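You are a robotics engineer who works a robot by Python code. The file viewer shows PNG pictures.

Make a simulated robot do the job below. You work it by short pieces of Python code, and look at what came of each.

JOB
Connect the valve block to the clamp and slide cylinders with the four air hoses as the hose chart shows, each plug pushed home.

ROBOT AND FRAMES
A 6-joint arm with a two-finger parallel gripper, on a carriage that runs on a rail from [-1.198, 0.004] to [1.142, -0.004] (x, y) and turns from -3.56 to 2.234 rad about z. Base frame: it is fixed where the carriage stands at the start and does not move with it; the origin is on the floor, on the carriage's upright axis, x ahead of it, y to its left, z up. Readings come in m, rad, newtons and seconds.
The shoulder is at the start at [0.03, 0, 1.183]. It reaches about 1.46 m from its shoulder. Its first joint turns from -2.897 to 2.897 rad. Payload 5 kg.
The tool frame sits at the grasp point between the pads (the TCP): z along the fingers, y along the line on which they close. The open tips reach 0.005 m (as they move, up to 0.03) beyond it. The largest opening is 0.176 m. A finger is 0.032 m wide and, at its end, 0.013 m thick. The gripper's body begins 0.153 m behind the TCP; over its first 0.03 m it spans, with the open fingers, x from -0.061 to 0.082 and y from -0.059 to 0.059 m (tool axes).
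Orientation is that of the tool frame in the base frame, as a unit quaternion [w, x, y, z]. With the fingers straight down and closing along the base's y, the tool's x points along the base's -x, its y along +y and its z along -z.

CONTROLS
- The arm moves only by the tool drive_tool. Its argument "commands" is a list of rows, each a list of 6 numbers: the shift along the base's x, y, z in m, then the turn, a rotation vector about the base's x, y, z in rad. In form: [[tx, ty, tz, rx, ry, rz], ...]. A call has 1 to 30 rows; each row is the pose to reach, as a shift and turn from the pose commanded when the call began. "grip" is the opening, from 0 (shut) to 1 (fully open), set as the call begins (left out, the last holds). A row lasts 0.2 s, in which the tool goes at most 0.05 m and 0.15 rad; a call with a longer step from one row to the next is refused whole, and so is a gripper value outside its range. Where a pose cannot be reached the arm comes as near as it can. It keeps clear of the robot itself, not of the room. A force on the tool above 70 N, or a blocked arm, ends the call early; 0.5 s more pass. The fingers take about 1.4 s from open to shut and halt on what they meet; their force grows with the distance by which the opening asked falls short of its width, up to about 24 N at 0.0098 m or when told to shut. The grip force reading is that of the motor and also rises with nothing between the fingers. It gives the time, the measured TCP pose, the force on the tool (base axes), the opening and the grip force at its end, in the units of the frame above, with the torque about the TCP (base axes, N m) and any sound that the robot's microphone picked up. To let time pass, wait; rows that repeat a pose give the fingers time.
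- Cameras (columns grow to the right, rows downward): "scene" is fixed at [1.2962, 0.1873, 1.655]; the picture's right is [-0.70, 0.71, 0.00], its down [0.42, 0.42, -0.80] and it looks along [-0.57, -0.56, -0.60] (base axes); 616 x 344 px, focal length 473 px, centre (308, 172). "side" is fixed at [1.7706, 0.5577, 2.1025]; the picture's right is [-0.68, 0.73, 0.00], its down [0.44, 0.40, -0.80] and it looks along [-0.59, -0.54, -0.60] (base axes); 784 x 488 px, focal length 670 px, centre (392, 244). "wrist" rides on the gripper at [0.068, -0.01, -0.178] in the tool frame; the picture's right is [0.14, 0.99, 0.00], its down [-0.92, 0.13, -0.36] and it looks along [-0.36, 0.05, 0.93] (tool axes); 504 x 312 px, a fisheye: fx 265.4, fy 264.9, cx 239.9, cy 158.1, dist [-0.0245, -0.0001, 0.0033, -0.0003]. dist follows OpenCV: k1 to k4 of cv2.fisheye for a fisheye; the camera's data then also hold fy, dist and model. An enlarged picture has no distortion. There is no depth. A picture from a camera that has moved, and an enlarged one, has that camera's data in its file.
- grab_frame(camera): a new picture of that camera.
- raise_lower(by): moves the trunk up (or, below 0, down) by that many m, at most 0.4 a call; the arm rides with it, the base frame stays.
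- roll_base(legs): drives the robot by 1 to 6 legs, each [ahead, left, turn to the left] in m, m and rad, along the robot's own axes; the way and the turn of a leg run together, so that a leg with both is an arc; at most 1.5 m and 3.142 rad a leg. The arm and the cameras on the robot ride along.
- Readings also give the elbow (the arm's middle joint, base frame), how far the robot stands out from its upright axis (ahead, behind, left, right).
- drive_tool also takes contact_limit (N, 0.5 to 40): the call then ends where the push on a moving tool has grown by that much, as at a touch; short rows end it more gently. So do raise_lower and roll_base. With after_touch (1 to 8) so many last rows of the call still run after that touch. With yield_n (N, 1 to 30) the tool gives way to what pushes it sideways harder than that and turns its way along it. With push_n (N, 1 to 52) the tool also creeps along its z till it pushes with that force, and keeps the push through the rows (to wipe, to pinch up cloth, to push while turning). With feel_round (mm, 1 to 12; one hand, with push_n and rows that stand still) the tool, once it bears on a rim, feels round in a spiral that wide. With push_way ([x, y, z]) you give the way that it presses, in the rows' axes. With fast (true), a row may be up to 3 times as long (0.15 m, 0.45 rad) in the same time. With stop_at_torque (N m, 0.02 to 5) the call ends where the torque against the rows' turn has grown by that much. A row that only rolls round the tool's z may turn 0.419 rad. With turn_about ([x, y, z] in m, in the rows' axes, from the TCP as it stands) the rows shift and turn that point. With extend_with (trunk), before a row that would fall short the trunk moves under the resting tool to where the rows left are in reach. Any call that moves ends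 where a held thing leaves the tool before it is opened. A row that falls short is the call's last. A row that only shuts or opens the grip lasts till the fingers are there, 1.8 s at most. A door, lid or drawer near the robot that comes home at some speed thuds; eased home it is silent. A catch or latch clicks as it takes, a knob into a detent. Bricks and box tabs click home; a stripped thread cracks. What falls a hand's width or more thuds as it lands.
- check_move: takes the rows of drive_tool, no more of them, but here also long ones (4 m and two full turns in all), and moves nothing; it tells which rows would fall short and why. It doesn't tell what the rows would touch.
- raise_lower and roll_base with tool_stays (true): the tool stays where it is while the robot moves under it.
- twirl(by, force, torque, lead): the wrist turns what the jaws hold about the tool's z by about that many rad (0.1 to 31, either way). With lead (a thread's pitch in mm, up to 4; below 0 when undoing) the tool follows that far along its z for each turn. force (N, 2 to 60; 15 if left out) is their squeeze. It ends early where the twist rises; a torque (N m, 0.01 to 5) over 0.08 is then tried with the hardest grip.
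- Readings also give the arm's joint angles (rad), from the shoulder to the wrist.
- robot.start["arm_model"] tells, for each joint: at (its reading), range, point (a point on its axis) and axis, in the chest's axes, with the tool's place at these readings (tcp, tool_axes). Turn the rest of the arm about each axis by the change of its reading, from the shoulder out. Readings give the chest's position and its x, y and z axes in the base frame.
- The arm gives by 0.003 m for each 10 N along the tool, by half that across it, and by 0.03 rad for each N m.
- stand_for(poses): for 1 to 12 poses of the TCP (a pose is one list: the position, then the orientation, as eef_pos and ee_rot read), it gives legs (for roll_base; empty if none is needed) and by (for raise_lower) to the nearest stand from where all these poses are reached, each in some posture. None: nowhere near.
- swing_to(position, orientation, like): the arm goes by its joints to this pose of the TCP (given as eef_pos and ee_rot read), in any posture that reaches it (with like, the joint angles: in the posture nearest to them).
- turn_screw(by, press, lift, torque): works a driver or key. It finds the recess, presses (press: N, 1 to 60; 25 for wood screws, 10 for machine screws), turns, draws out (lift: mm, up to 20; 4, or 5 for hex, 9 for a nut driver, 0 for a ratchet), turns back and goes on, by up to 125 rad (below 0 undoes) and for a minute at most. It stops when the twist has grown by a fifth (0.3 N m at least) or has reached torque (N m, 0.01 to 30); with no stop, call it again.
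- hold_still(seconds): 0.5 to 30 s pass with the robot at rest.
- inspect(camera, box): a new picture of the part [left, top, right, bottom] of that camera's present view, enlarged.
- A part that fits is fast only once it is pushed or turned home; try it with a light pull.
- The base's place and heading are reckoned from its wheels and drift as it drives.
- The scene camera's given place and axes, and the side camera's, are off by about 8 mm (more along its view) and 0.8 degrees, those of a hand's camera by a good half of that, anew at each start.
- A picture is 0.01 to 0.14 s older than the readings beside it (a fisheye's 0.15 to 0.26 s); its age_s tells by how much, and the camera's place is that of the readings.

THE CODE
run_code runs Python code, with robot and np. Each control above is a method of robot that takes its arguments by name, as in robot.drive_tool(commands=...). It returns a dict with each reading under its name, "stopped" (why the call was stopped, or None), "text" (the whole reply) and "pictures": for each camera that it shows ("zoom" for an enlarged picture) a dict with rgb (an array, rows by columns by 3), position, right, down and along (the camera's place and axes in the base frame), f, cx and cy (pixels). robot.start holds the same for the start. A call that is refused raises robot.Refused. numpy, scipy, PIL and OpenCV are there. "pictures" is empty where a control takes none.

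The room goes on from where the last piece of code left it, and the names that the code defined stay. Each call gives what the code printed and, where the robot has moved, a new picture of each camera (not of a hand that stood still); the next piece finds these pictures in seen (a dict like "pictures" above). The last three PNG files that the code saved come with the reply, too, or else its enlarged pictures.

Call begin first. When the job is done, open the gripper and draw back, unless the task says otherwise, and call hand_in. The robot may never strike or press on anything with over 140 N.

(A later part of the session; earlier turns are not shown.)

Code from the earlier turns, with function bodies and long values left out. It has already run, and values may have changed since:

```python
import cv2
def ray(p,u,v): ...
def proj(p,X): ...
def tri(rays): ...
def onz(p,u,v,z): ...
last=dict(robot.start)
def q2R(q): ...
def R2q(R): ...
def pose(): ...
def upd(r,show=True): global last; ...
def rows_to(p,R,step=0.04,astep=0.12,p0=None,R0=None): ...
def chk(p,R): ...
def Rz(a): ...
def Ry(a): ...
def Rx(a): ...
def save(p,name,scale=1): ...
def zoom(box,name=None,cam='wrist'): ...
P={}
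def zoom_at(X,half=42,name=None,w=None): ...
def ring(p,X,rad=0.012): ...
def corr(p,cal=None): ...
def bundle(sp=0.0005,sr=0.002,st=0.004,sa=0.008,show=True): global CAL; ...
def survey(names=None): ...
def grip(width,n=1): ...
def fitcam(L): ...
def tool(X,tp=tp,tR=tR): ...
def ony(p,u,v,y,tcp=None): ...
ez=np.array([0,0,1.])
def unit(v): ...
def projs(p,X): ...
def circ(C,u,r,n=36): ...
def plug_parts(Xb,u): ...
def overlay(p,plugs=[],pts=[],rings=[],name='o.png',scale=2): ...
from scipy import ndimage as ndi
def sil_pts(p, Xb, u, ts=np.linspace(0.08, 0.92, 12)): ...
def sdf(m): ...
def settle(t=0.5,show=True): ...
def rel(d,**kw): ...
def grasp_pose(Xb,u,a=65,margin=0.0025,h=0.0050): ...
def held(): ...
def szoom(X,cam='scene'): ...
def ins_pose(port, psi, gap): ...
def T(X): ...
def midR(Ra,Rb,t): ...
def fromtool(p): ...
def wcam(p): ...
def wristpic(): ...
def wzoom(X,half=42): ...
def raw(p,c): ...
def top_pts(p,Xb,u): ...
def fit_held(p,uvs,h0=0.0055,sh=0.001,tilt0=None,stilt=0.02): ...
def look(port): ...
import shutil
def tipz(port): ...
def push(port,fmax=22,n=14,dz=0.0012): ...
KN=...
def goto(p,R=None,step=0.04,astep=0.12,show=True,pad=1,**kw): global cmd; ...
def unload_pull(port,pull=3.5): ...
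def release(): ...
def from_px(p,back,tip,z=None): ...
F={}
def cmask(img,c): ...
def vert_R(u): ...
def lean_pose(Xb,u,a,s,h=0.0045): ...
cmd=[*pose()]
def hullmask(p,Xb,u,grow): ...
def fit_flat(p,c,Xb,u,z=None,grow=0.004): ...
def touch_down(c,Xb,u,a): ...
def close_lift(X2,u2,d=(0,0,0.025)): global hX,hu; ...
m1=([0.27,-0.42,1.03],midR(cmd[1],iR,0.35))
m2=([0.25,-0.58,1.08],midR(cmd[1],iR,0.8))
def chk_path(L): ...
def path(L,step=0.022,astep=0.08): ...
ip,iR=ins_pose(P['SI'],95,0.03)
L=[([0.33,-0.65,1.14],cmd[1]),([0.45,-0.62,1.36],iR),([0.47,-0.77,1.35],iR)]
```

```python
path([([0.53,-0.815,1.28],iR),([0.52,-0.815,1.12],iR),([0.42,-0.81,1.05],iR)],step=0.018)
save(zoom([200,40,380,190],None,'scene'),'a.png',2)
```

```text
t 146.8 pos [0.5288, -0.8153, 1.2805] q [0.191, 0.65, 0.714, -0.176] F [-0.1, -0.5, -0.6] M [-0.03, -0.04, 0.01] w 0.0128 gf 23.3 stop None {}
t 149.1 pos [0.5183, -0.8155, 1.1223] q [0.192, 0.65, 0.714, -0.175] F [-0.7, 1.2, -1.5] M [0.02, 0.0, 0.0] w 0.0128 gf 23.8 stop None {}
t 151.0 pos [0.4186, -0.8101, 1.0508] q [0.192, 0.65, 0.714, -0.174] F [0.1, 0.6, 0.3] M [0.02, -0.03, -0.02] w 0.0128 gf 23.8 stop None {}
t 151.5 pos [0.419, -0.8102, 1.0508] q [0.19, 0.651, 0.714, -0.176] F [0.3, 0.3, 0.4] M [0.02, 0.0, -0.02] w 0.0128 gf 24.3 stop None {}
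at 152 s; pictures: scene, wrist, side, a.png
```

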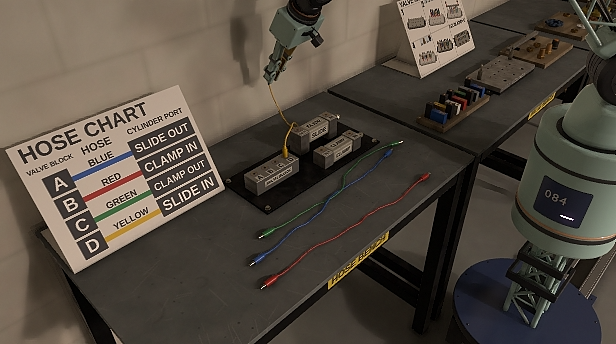

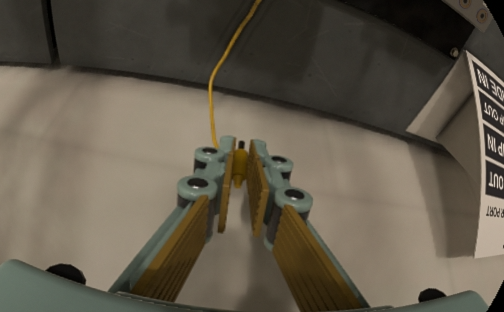

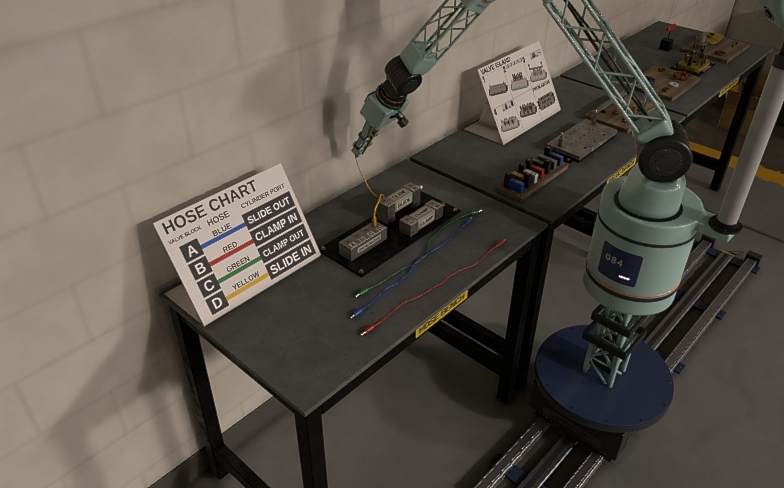

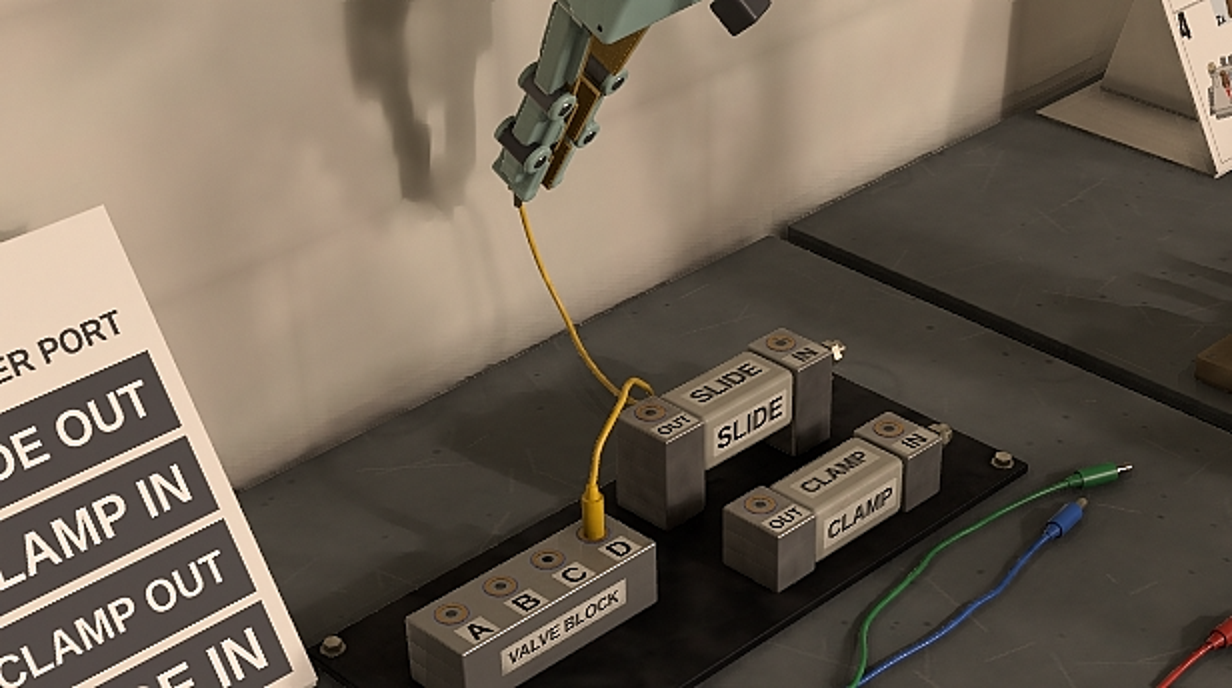

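```python
path([([0.40,-0.815,0.97],iR),([0.32,-0.79,0.99],iR),([0.335,-0.72,1.004],iR),(ip,iR)],step=0.014)
save(zoom([230,70,380,190],None,'scene'),'a.png',2)
pw,ps=look(P['SI'])
```

```text
t 153.2 pos [0.4001, -0.8152, 0.9722] q [0.192, 0.65, 0.714, -0.176] F [0.5, 0.0, -0.4] M [0.04, -0.05, 0.0] w 0.0128 gf 23.2 stop None {}
t 155.0 pos [0.3205, -0.7889, 0.992] q [0.19, 0.652, 0.713, -0.175] F [0.8, 0.7, -0.9] M [0.0, -0.01, 0.02] w 0.0128 gf 23.4 stop None {}
t 156.7 pos [0.3353, -0.72, 1.0065] q [0.188, 0.653, 0.712, -0.177] F [-0.4, -0.5, -1.1] M [0.01, 0.02, -0.01] w 0.0128 gf 22.9 stop None {}
t 158.4 pos [0.3362, -0.6456, 1.005] q [0.188, 0.652, 0.713, -0.176] F [-0.3, 0.1, 0.2] M [0.04, 0.02, 0.0] w 0.0128 gf 23.3 stop None {}
t 158.9 pos [0.3363, -0.6458, 1.005] q [0.188, 0.652, 0.713, -0.176] F [-0.4, 0.1, -0.8] M [-0.02, 0.02, 0.0] w 0.0128 gf 23.5 stop None {}
tip-port [-0.0013 -0.0007  0.0313] axis [-0.0061  0.003  -1.    ]
at 159 s; pictures: scene, wrist, side, a.png, b.png, c.png
```

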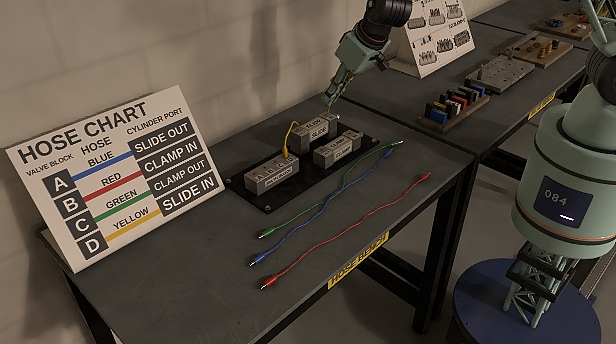

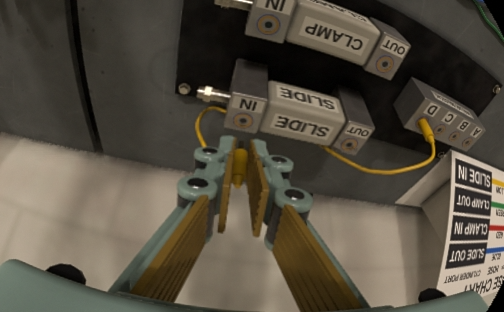

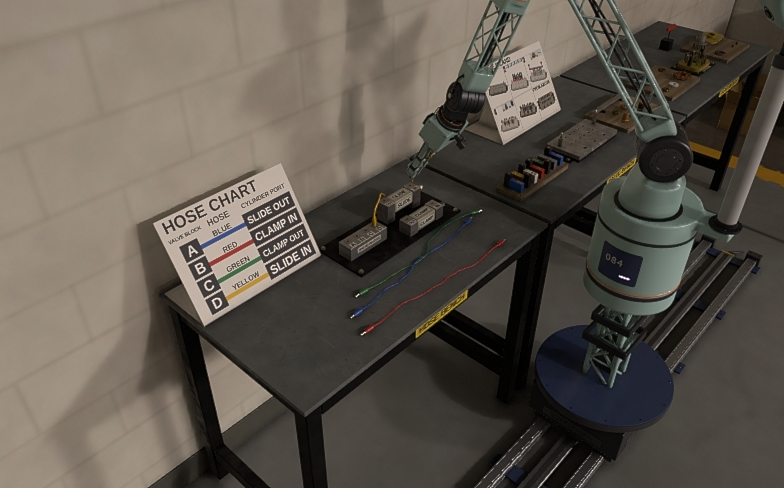

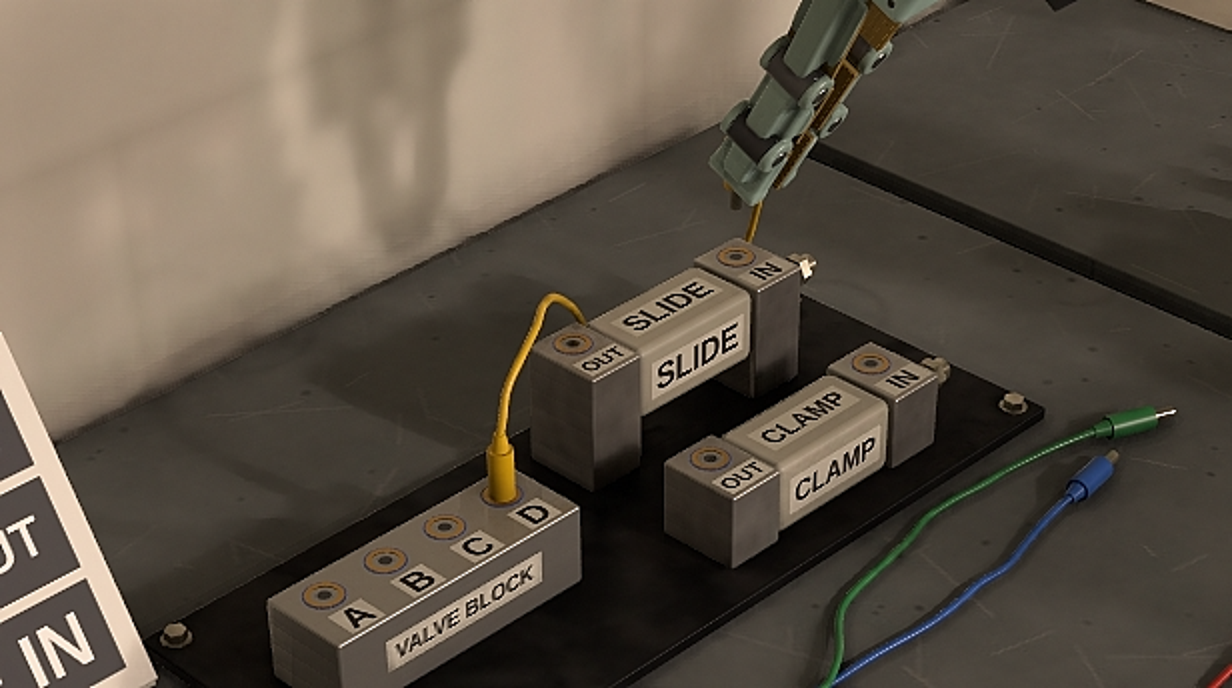

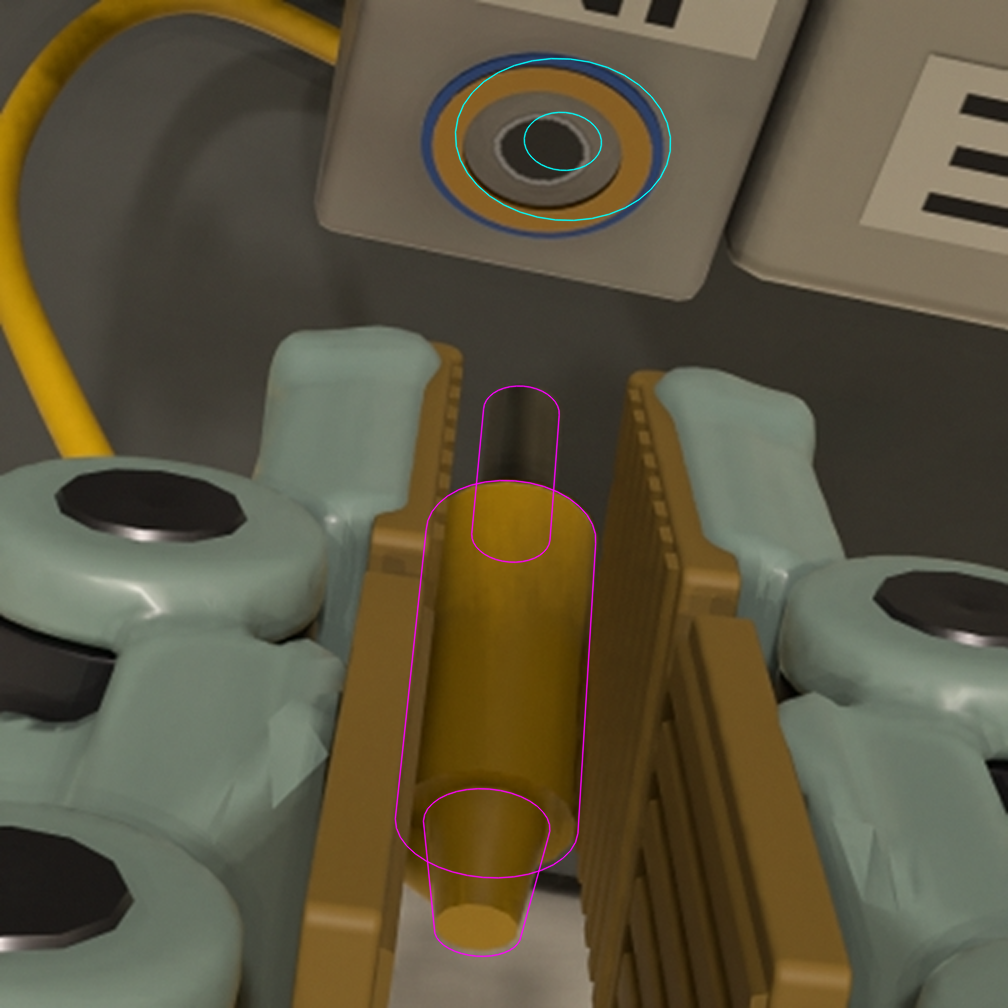

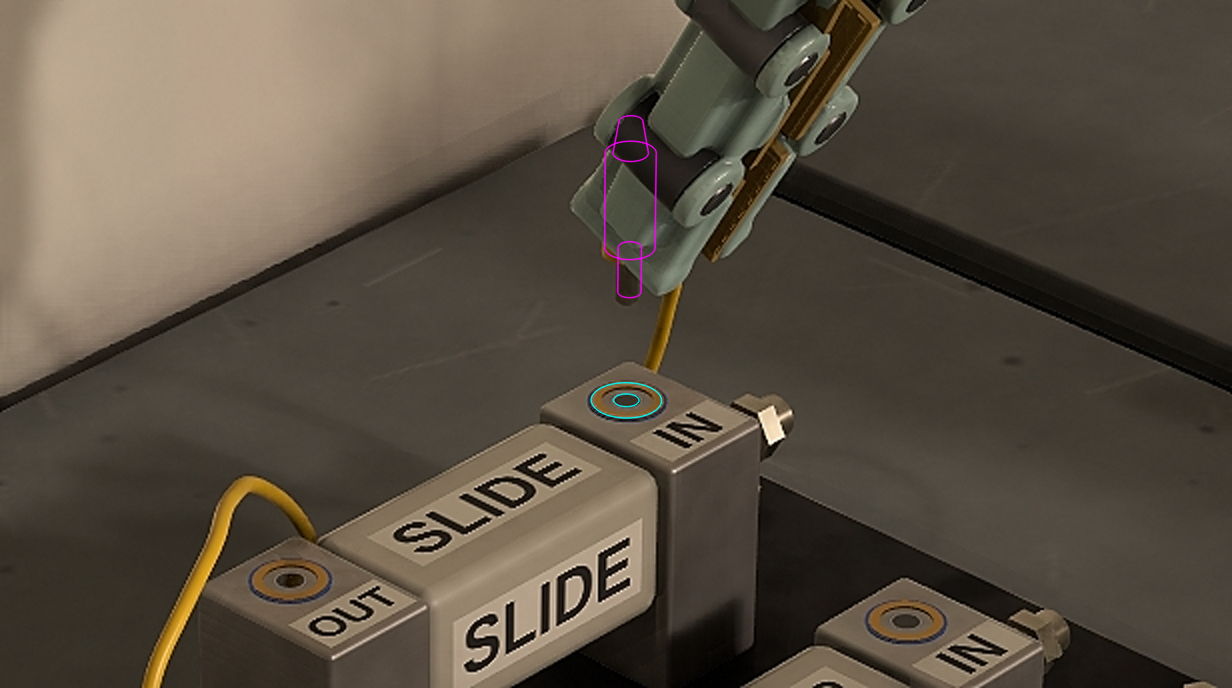

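```python
def find_hole(p,port):
    g=cv2.GaussianBlur(cv2.cvtColor(p['rgb'],cv2.COLOR_RGB2GRAY).astype(np.float32),(0,0),0.8)
    def sc(dx,dy):
        C=np.array(port)+[dx,dy,0]
        def val(r):
            q=projs(p,circ(C,ez,r,48))-0.5; return ndi.map_coordinates(g,[q[:,1],q[:,0]],order=1,mode='nearest')
        a,b=val(0.0030),val(0.0038)
        return np.mean(np.clip(b-a,-5,40))
    best=max((sc(x,y),x,y) for x in np.arange(-0.005,0.0051,0.0004) for y in np.arange(-0.005,0.0051,0.0004))
    best=max((sc(best[1]+x,best[2]+y),best[1]+x,best[2]+y) for x in np.arange(-0.0005,0.00051,0.0001) for y in np.arange(-0.0005,0.00051,0.0001))
    return np.array(port)+[best[1],best[2],0],best[0]
def align(port,gap=0.011,n=3,tol=0.0005):
    Q=np.array(port)
    for i in range(n+1):
        X3,u3=held(); tip=X3+0.04*u3
        p=wzoom((tip+Q)/2); Q,s=find_hole(p,Q); d=Q+[0,0,gap]-tip
        print('hole',Q,'score',round(s,1),'err mm',np.round(d*1000,1))
        overlay(p,[(X3,u3)],rings=[Q],name='a.png')
        if s<12: return None
        if (np.linalg.norm(d[:2])<tol and abs(d[2])<0.003) or i==n: return Q
        if abs(d[2])<0.003: d[2]=0
        rel(d,step=0.005,show=False); settle(0.5,False)
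def enter(Q):
    r=rel([0,0,-0.03],step=0.0015,contact_limit=6,pad=0,show=False); settle(0.5,False)
    print('stopped',bool(r['stopped']),'tip',np.round(tipz(Q),1),'F',last['mean force'],[l for l in r['text'].split('\n') if 'heard' in l])
    return tipz(Q)[2]
Q=align(P['SI'])
if Q is not None:
    enter(Q); pw,ps=look(Q)
```

```text
hole [ 0.338  -0.6675  0.9277] score 40.0 err mm [  0.1  -0.7 -20.3]
hole [ 0.3393 -0.6677  0.9277] score 40.0 err mm [-0.2 -0.3 -0.3]
stopped True tip [-1.3  0.6  0.5] F [-0.09, -0.05, -0.26] []
tip-port [-0.0013  0.0006  0.0005] axis [-0.0061  0.003  -1.    ]
at 164 s; pictures: scene, wrist, side, a.png, b.png, c.png
```

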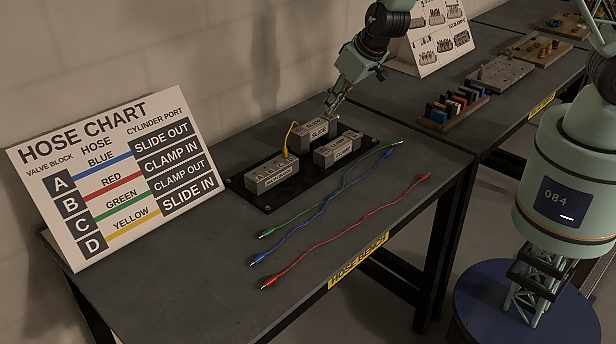

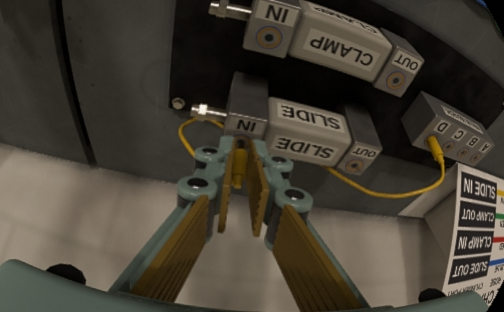

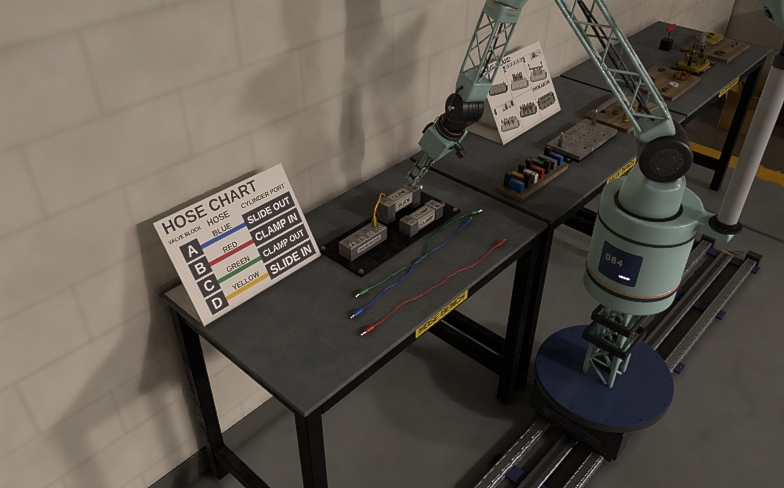

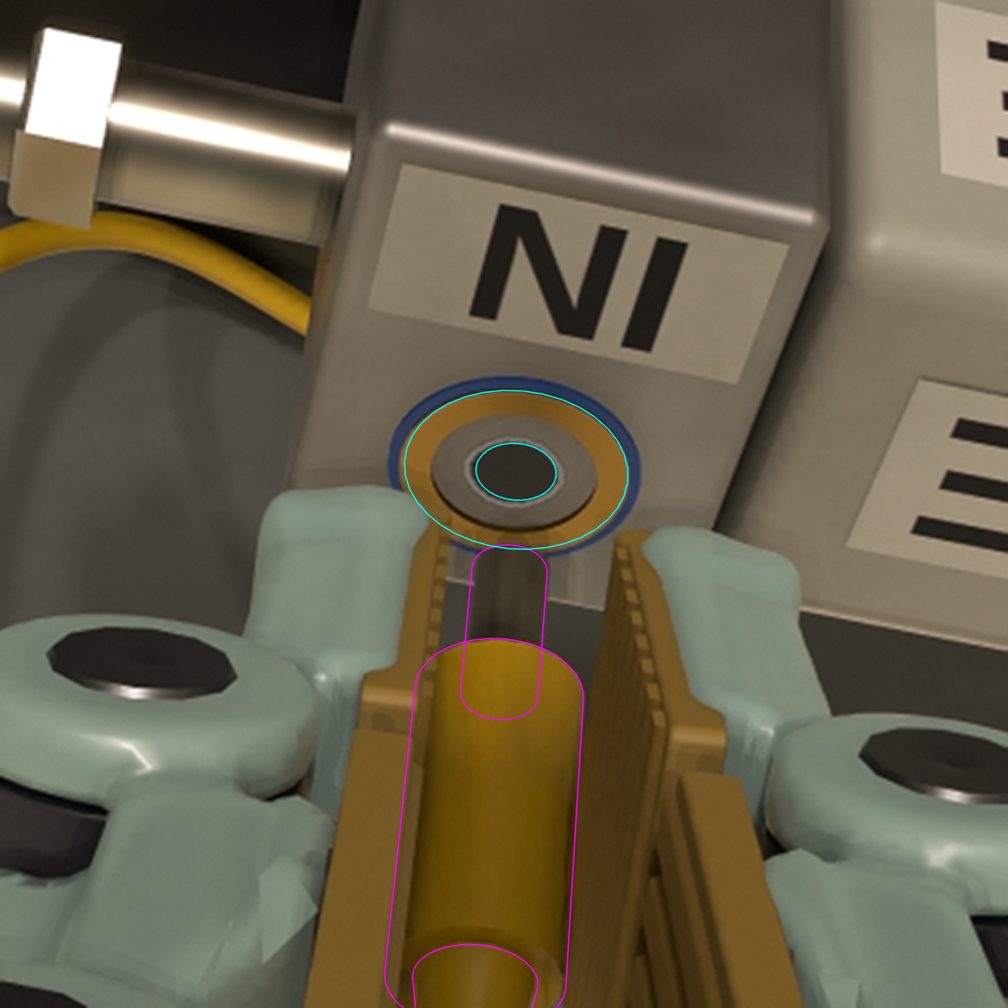

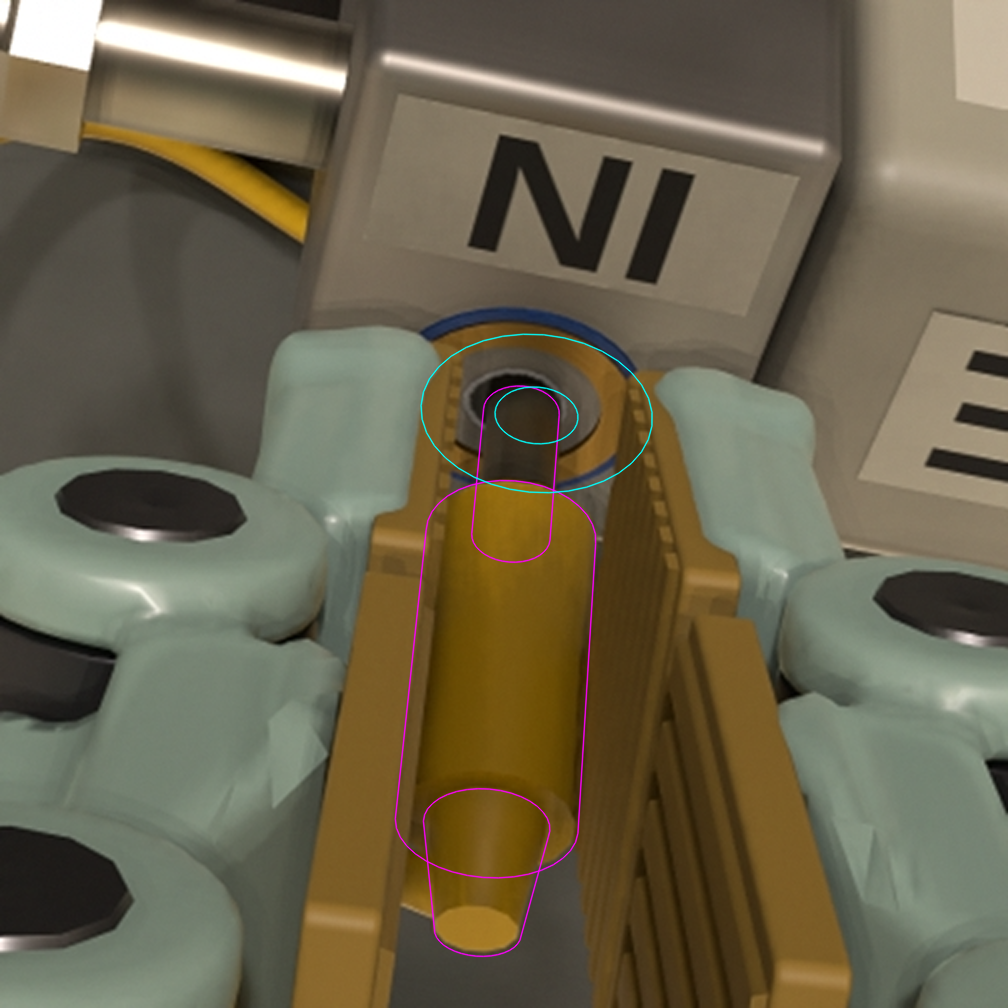

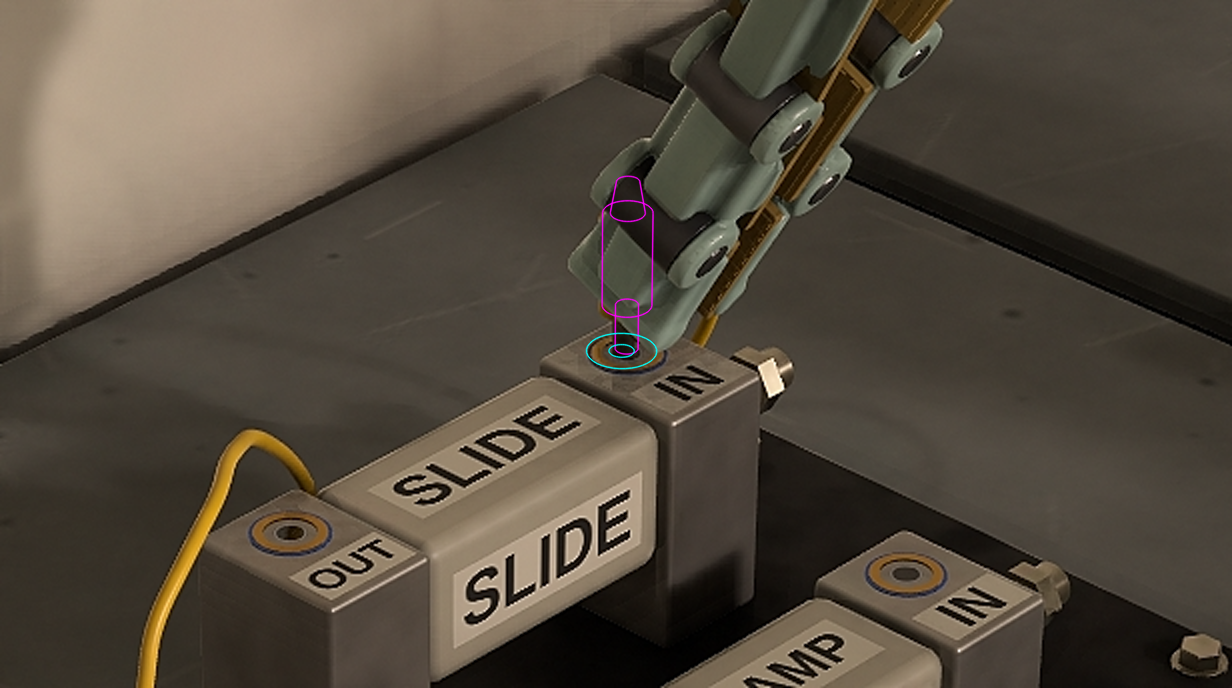

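```python
Q2=onz(pw,516/2,403/2,Q[2]); X3,u3=held(); tip=X3+0.04*u3; d=Q2-tip; print(d)
rel([d[0],d[1],0.0012],step=0.002,show=False); settle(0.5,False)
pw,ps=look(Q2); shutil.copy('b.png','a.png')
enter(Q2); pw,ps=look(Q2)
```

```text
[-0.0005  0.0004 -0.0005]
tip-port [0.0012 0.0012 0.001 ] axis [-0.0061  0.003  -1.    ]
stopped True tip [-0.   0.1 -6.8] F [-0.92, 0.9, -0.05] []
tip-port [-0.      0.0001 -0.0068] axis [-0.0041  0.0031 -1.    ]
at 168 s; pictures: scene, wrist, side, a.png, b.png, c.png
```

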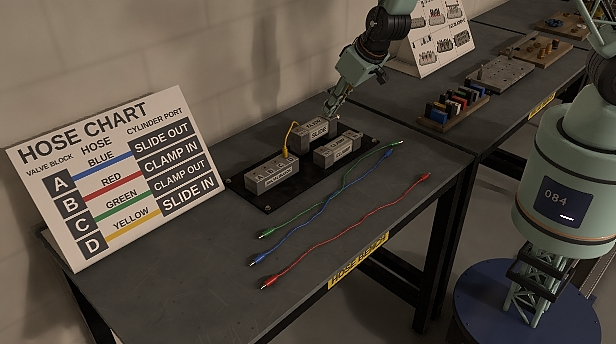

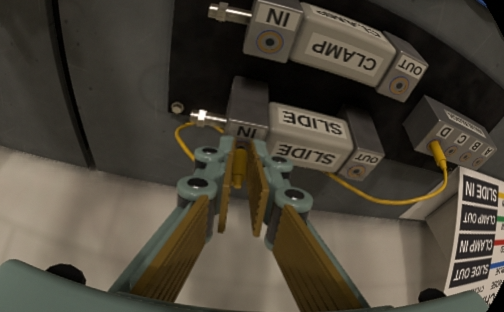

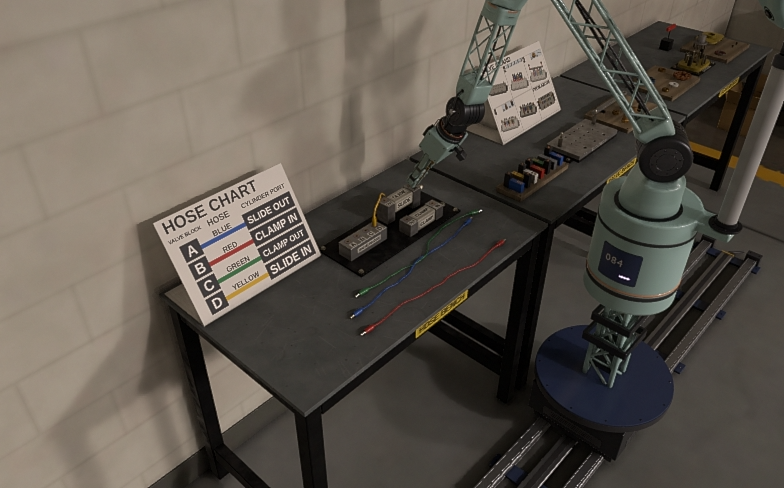

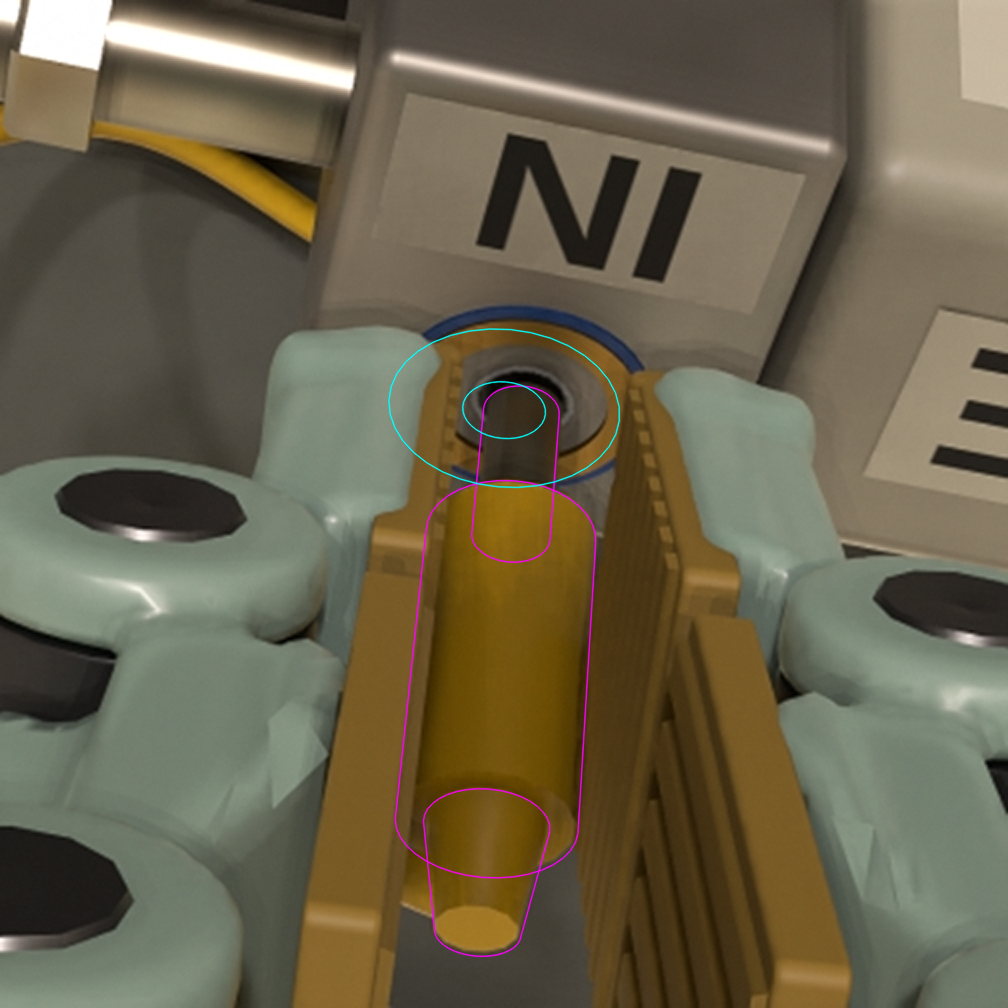

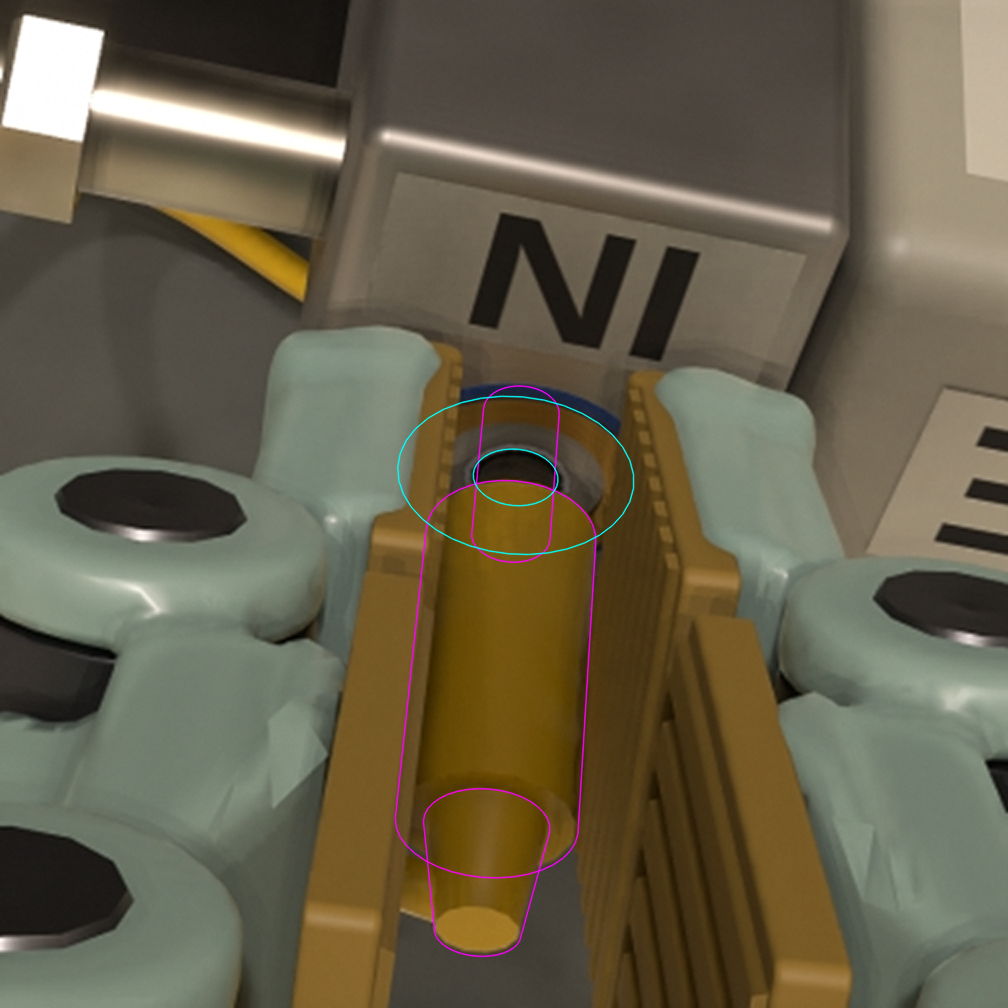

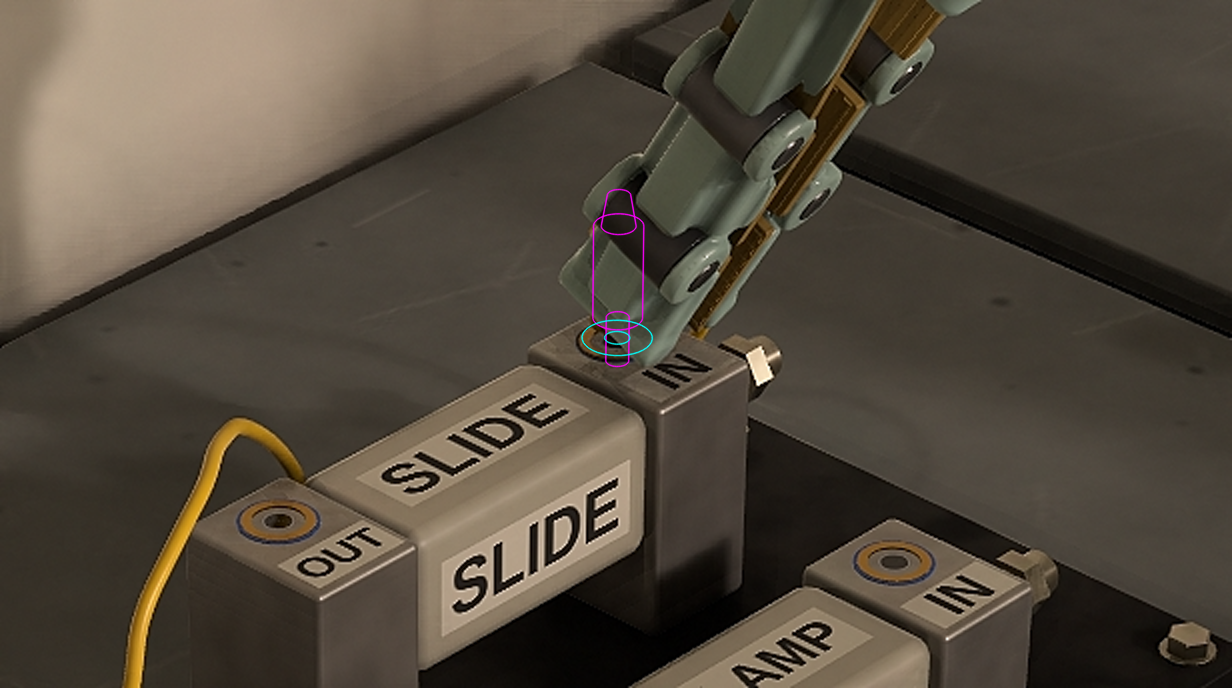

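```python
def push(port,fmax=19,n=16,dz=0.0013):
    snap=False
    for i in range(n):
        r=rel([0,0,-dz],step=0.002,pad=2,show=False)
        F=np.array(r.get('mean force',r['ft_force']))
        extra=[l for l in r['text'].split('\n') if not any(l.startswith(k) for k in KN)]
        snap=snap or any('snap' in l for l in extra)
        print(i,'tip',np.round(tipz(port),1),'F',F,'M',r['moment'],'w',r['width'],extra)
        if r['stopped'] or np.linalg.norm(F)>fmax: break
    return snap
ok=push(Q2); print('snap',ok)
if ok: unload_pull(Q2,pull=3)
pw,ps=look(Q2)
```

```text
0 tip [ 0.1 -0.2 -6.9] F [-1.93  2.19  3.43] M [0.17, 0.2, -0.11] w 0.0128 []
1 tip [ 0.1 -0.2 -7. ] F [-2.05  0.82  5.35] M [-0.18, 0.2, -0.08] w 0.0128 []
2 tip [ 0.2 -0.2 -7.5] F [-1.53 -0.49  6.88] M [-0.25, -0.02, -0.01] w 0.0128 []
3 tip [-0.6  0.6 -8.7] F [-1.29  0.3   9.1 ] M [-0.04, 0.17, -0.06] w 0.0128 []
4 tip [-0.6  0.5 -9.1] F [-1.98  1.45 10.46] M [0.14, 0.3, -0.15] w 0.0128 []
5 tip [ 0.1 -0.5 -9.2] F [-2.12  1.69 12.86] M [-0.34, -0.01, 0.0] w 0.0128 []
6 tip [  1.6  -0.4 -12. ] F [-1.61  0.89 10.51] M [-0.41, -0.03, 0.0] w 0.0128 ['heard: snap']
7 tip [  1.1   0.  -12.6] F [-1.3   0.56  9.59] M [-0.22, 0.0, -0.03] w 0.0128 []
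8 tip [  1.    0.1 -12.8] F [-2.35  2.01 12.25] M [-0.2, 0.16, -0.07] w 0.0128 []
9 tip [  1.1   0.1 -12.8] F [-2.54  2.03 14.14] M [-0.25, 0.05, -0.03] w 0.0128 []
10 tip [  1.2  -0.1 -12.8] F [-2.63  3.22 18.19] M [-0.41, -0.02, -0.03] w 0.0128 []
11 tip [  0.3  -0.1 -12.6] F [-2.58  3.18 22.47] M [-0.43, 0.01, -0.06] w 0.0128 []
snap True
up [  0.4   0.1 -12.7] [-2.64, 2.12, 14.79] []
up [  0.1   0.1 -12.6] [-1.19, -0.31, 6.8] []
up [  0.2   0.1 -12.6] [-1.08, 0.1, 4.06] []
up [  0.3   0.2 -12.5] [-1.05, 0.18, 2.3] []
up [  0.3   0.2 -12.6] [0.03, -0.22, -0.03] []
up [ -0.1   0.8 -13.5] [-0.31, 0.01, -2.45] []
up [  0.    0.8 -13.4] [-1.85, 1.77, -5.82] []
rest [ -0.1   0.7 -13.3] [-1.21, 0.35, -0.05]
tip-port [-0.0001  0.0007 -0.0133] axis [-0.008   0.0074 -0.9999]
at 184 s; pictures: scene, wrist, side, b.png, c.png
```

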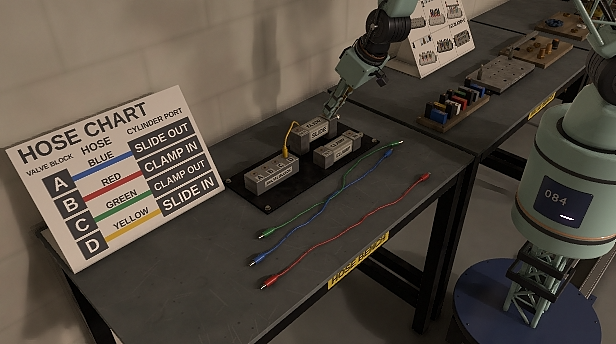

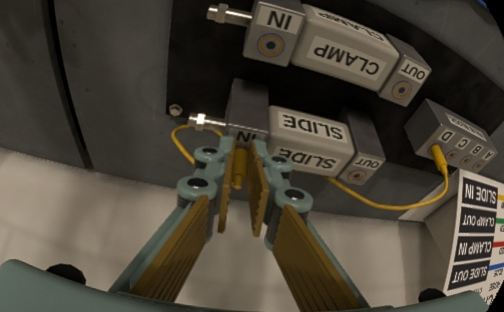

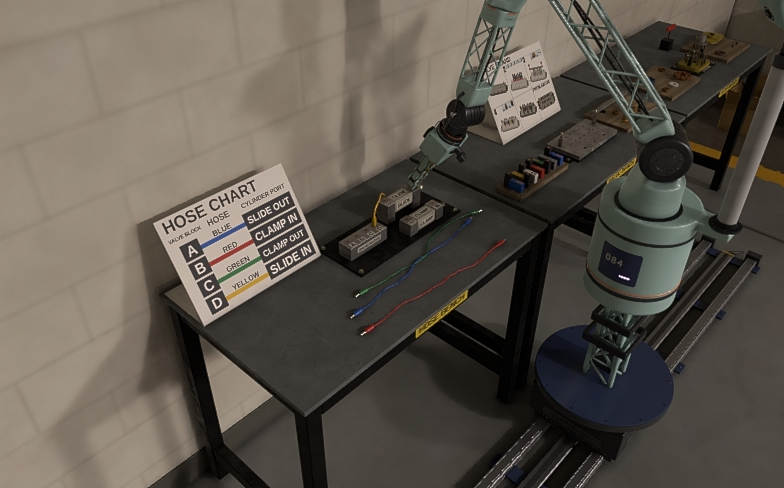

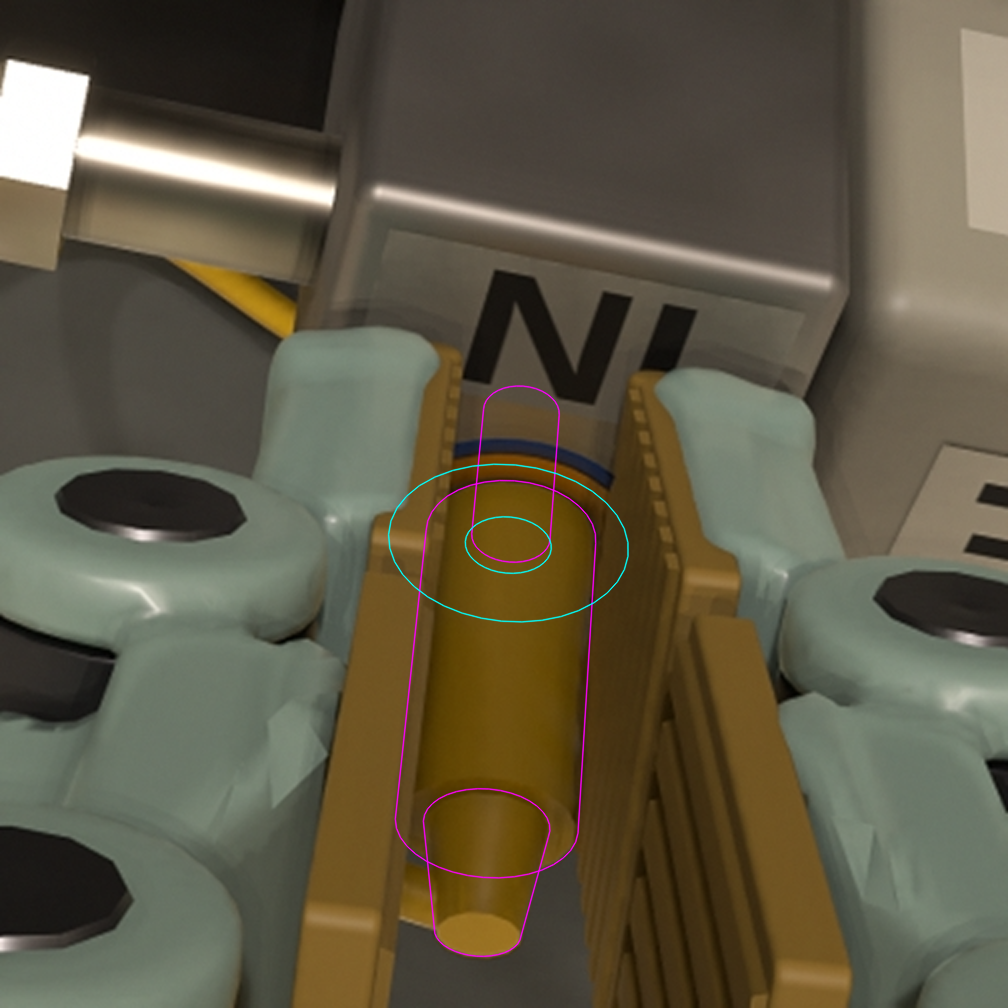

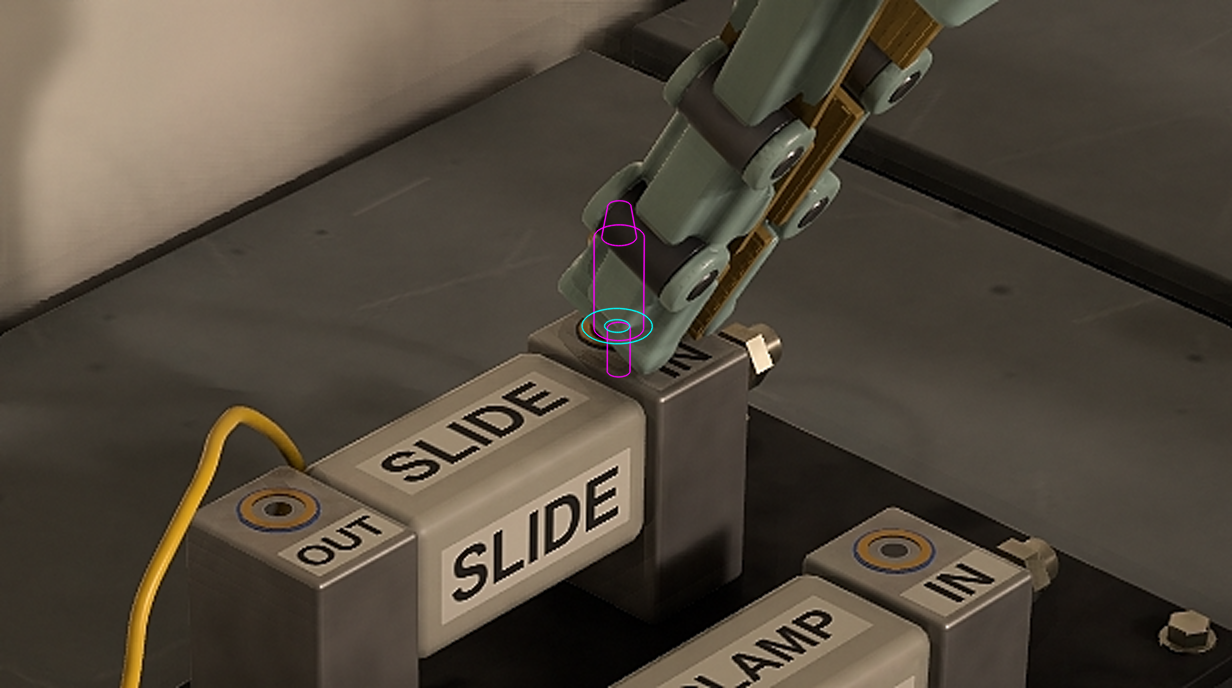

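```python
release()
overlay(wzoom(Q2+[0,0,0.015]),name='a.png'); save(zoom([230,70,380,190],None,'scene'),'b.png',2)
Xb,u=F['g']
vp,vR=lean_pose(Xb,u,30,0.008); print(vp)
L=[([0.32,-0.56,1.10],cmd[1]),(vp+[0.02,0,0.15],vR),(vp+[0,0,0.035],vR)]
chk_path(L)
```

```text
t 185.7 pos [0.3361, -0.6447, 0.9607] q [0.179, 0.654, 0.714, -0.175] F [0.2, 0.6, -0.5] M [-0.02, 0.05, 0.0] w 0.0218 gf 0.1 stop None {}
t 186.6 pos [0.3357, -0.6407, 0.9706] q [0.191, 0.652, 0.713, -0.175] F [-0.1, -0.2, 1.3] M [-0.03, -0.05, 0.06] w 0.0218 gf 0.1 stop None {}
t 188.3 pos [0.3337, -0.6036, 1.0308] q [0.191, 0.652, 0.713, -0.175] F [0.4, 0.3, 0.5] M [-0.02, 0.01, 0.0] w 0.0295 gf 0.0 stop None {}
[ 0.2345 -0.4767  0.883 ]
10 every row is in reach
at 189 s; pictures: scene, wrist, side, a.png, b.png
```

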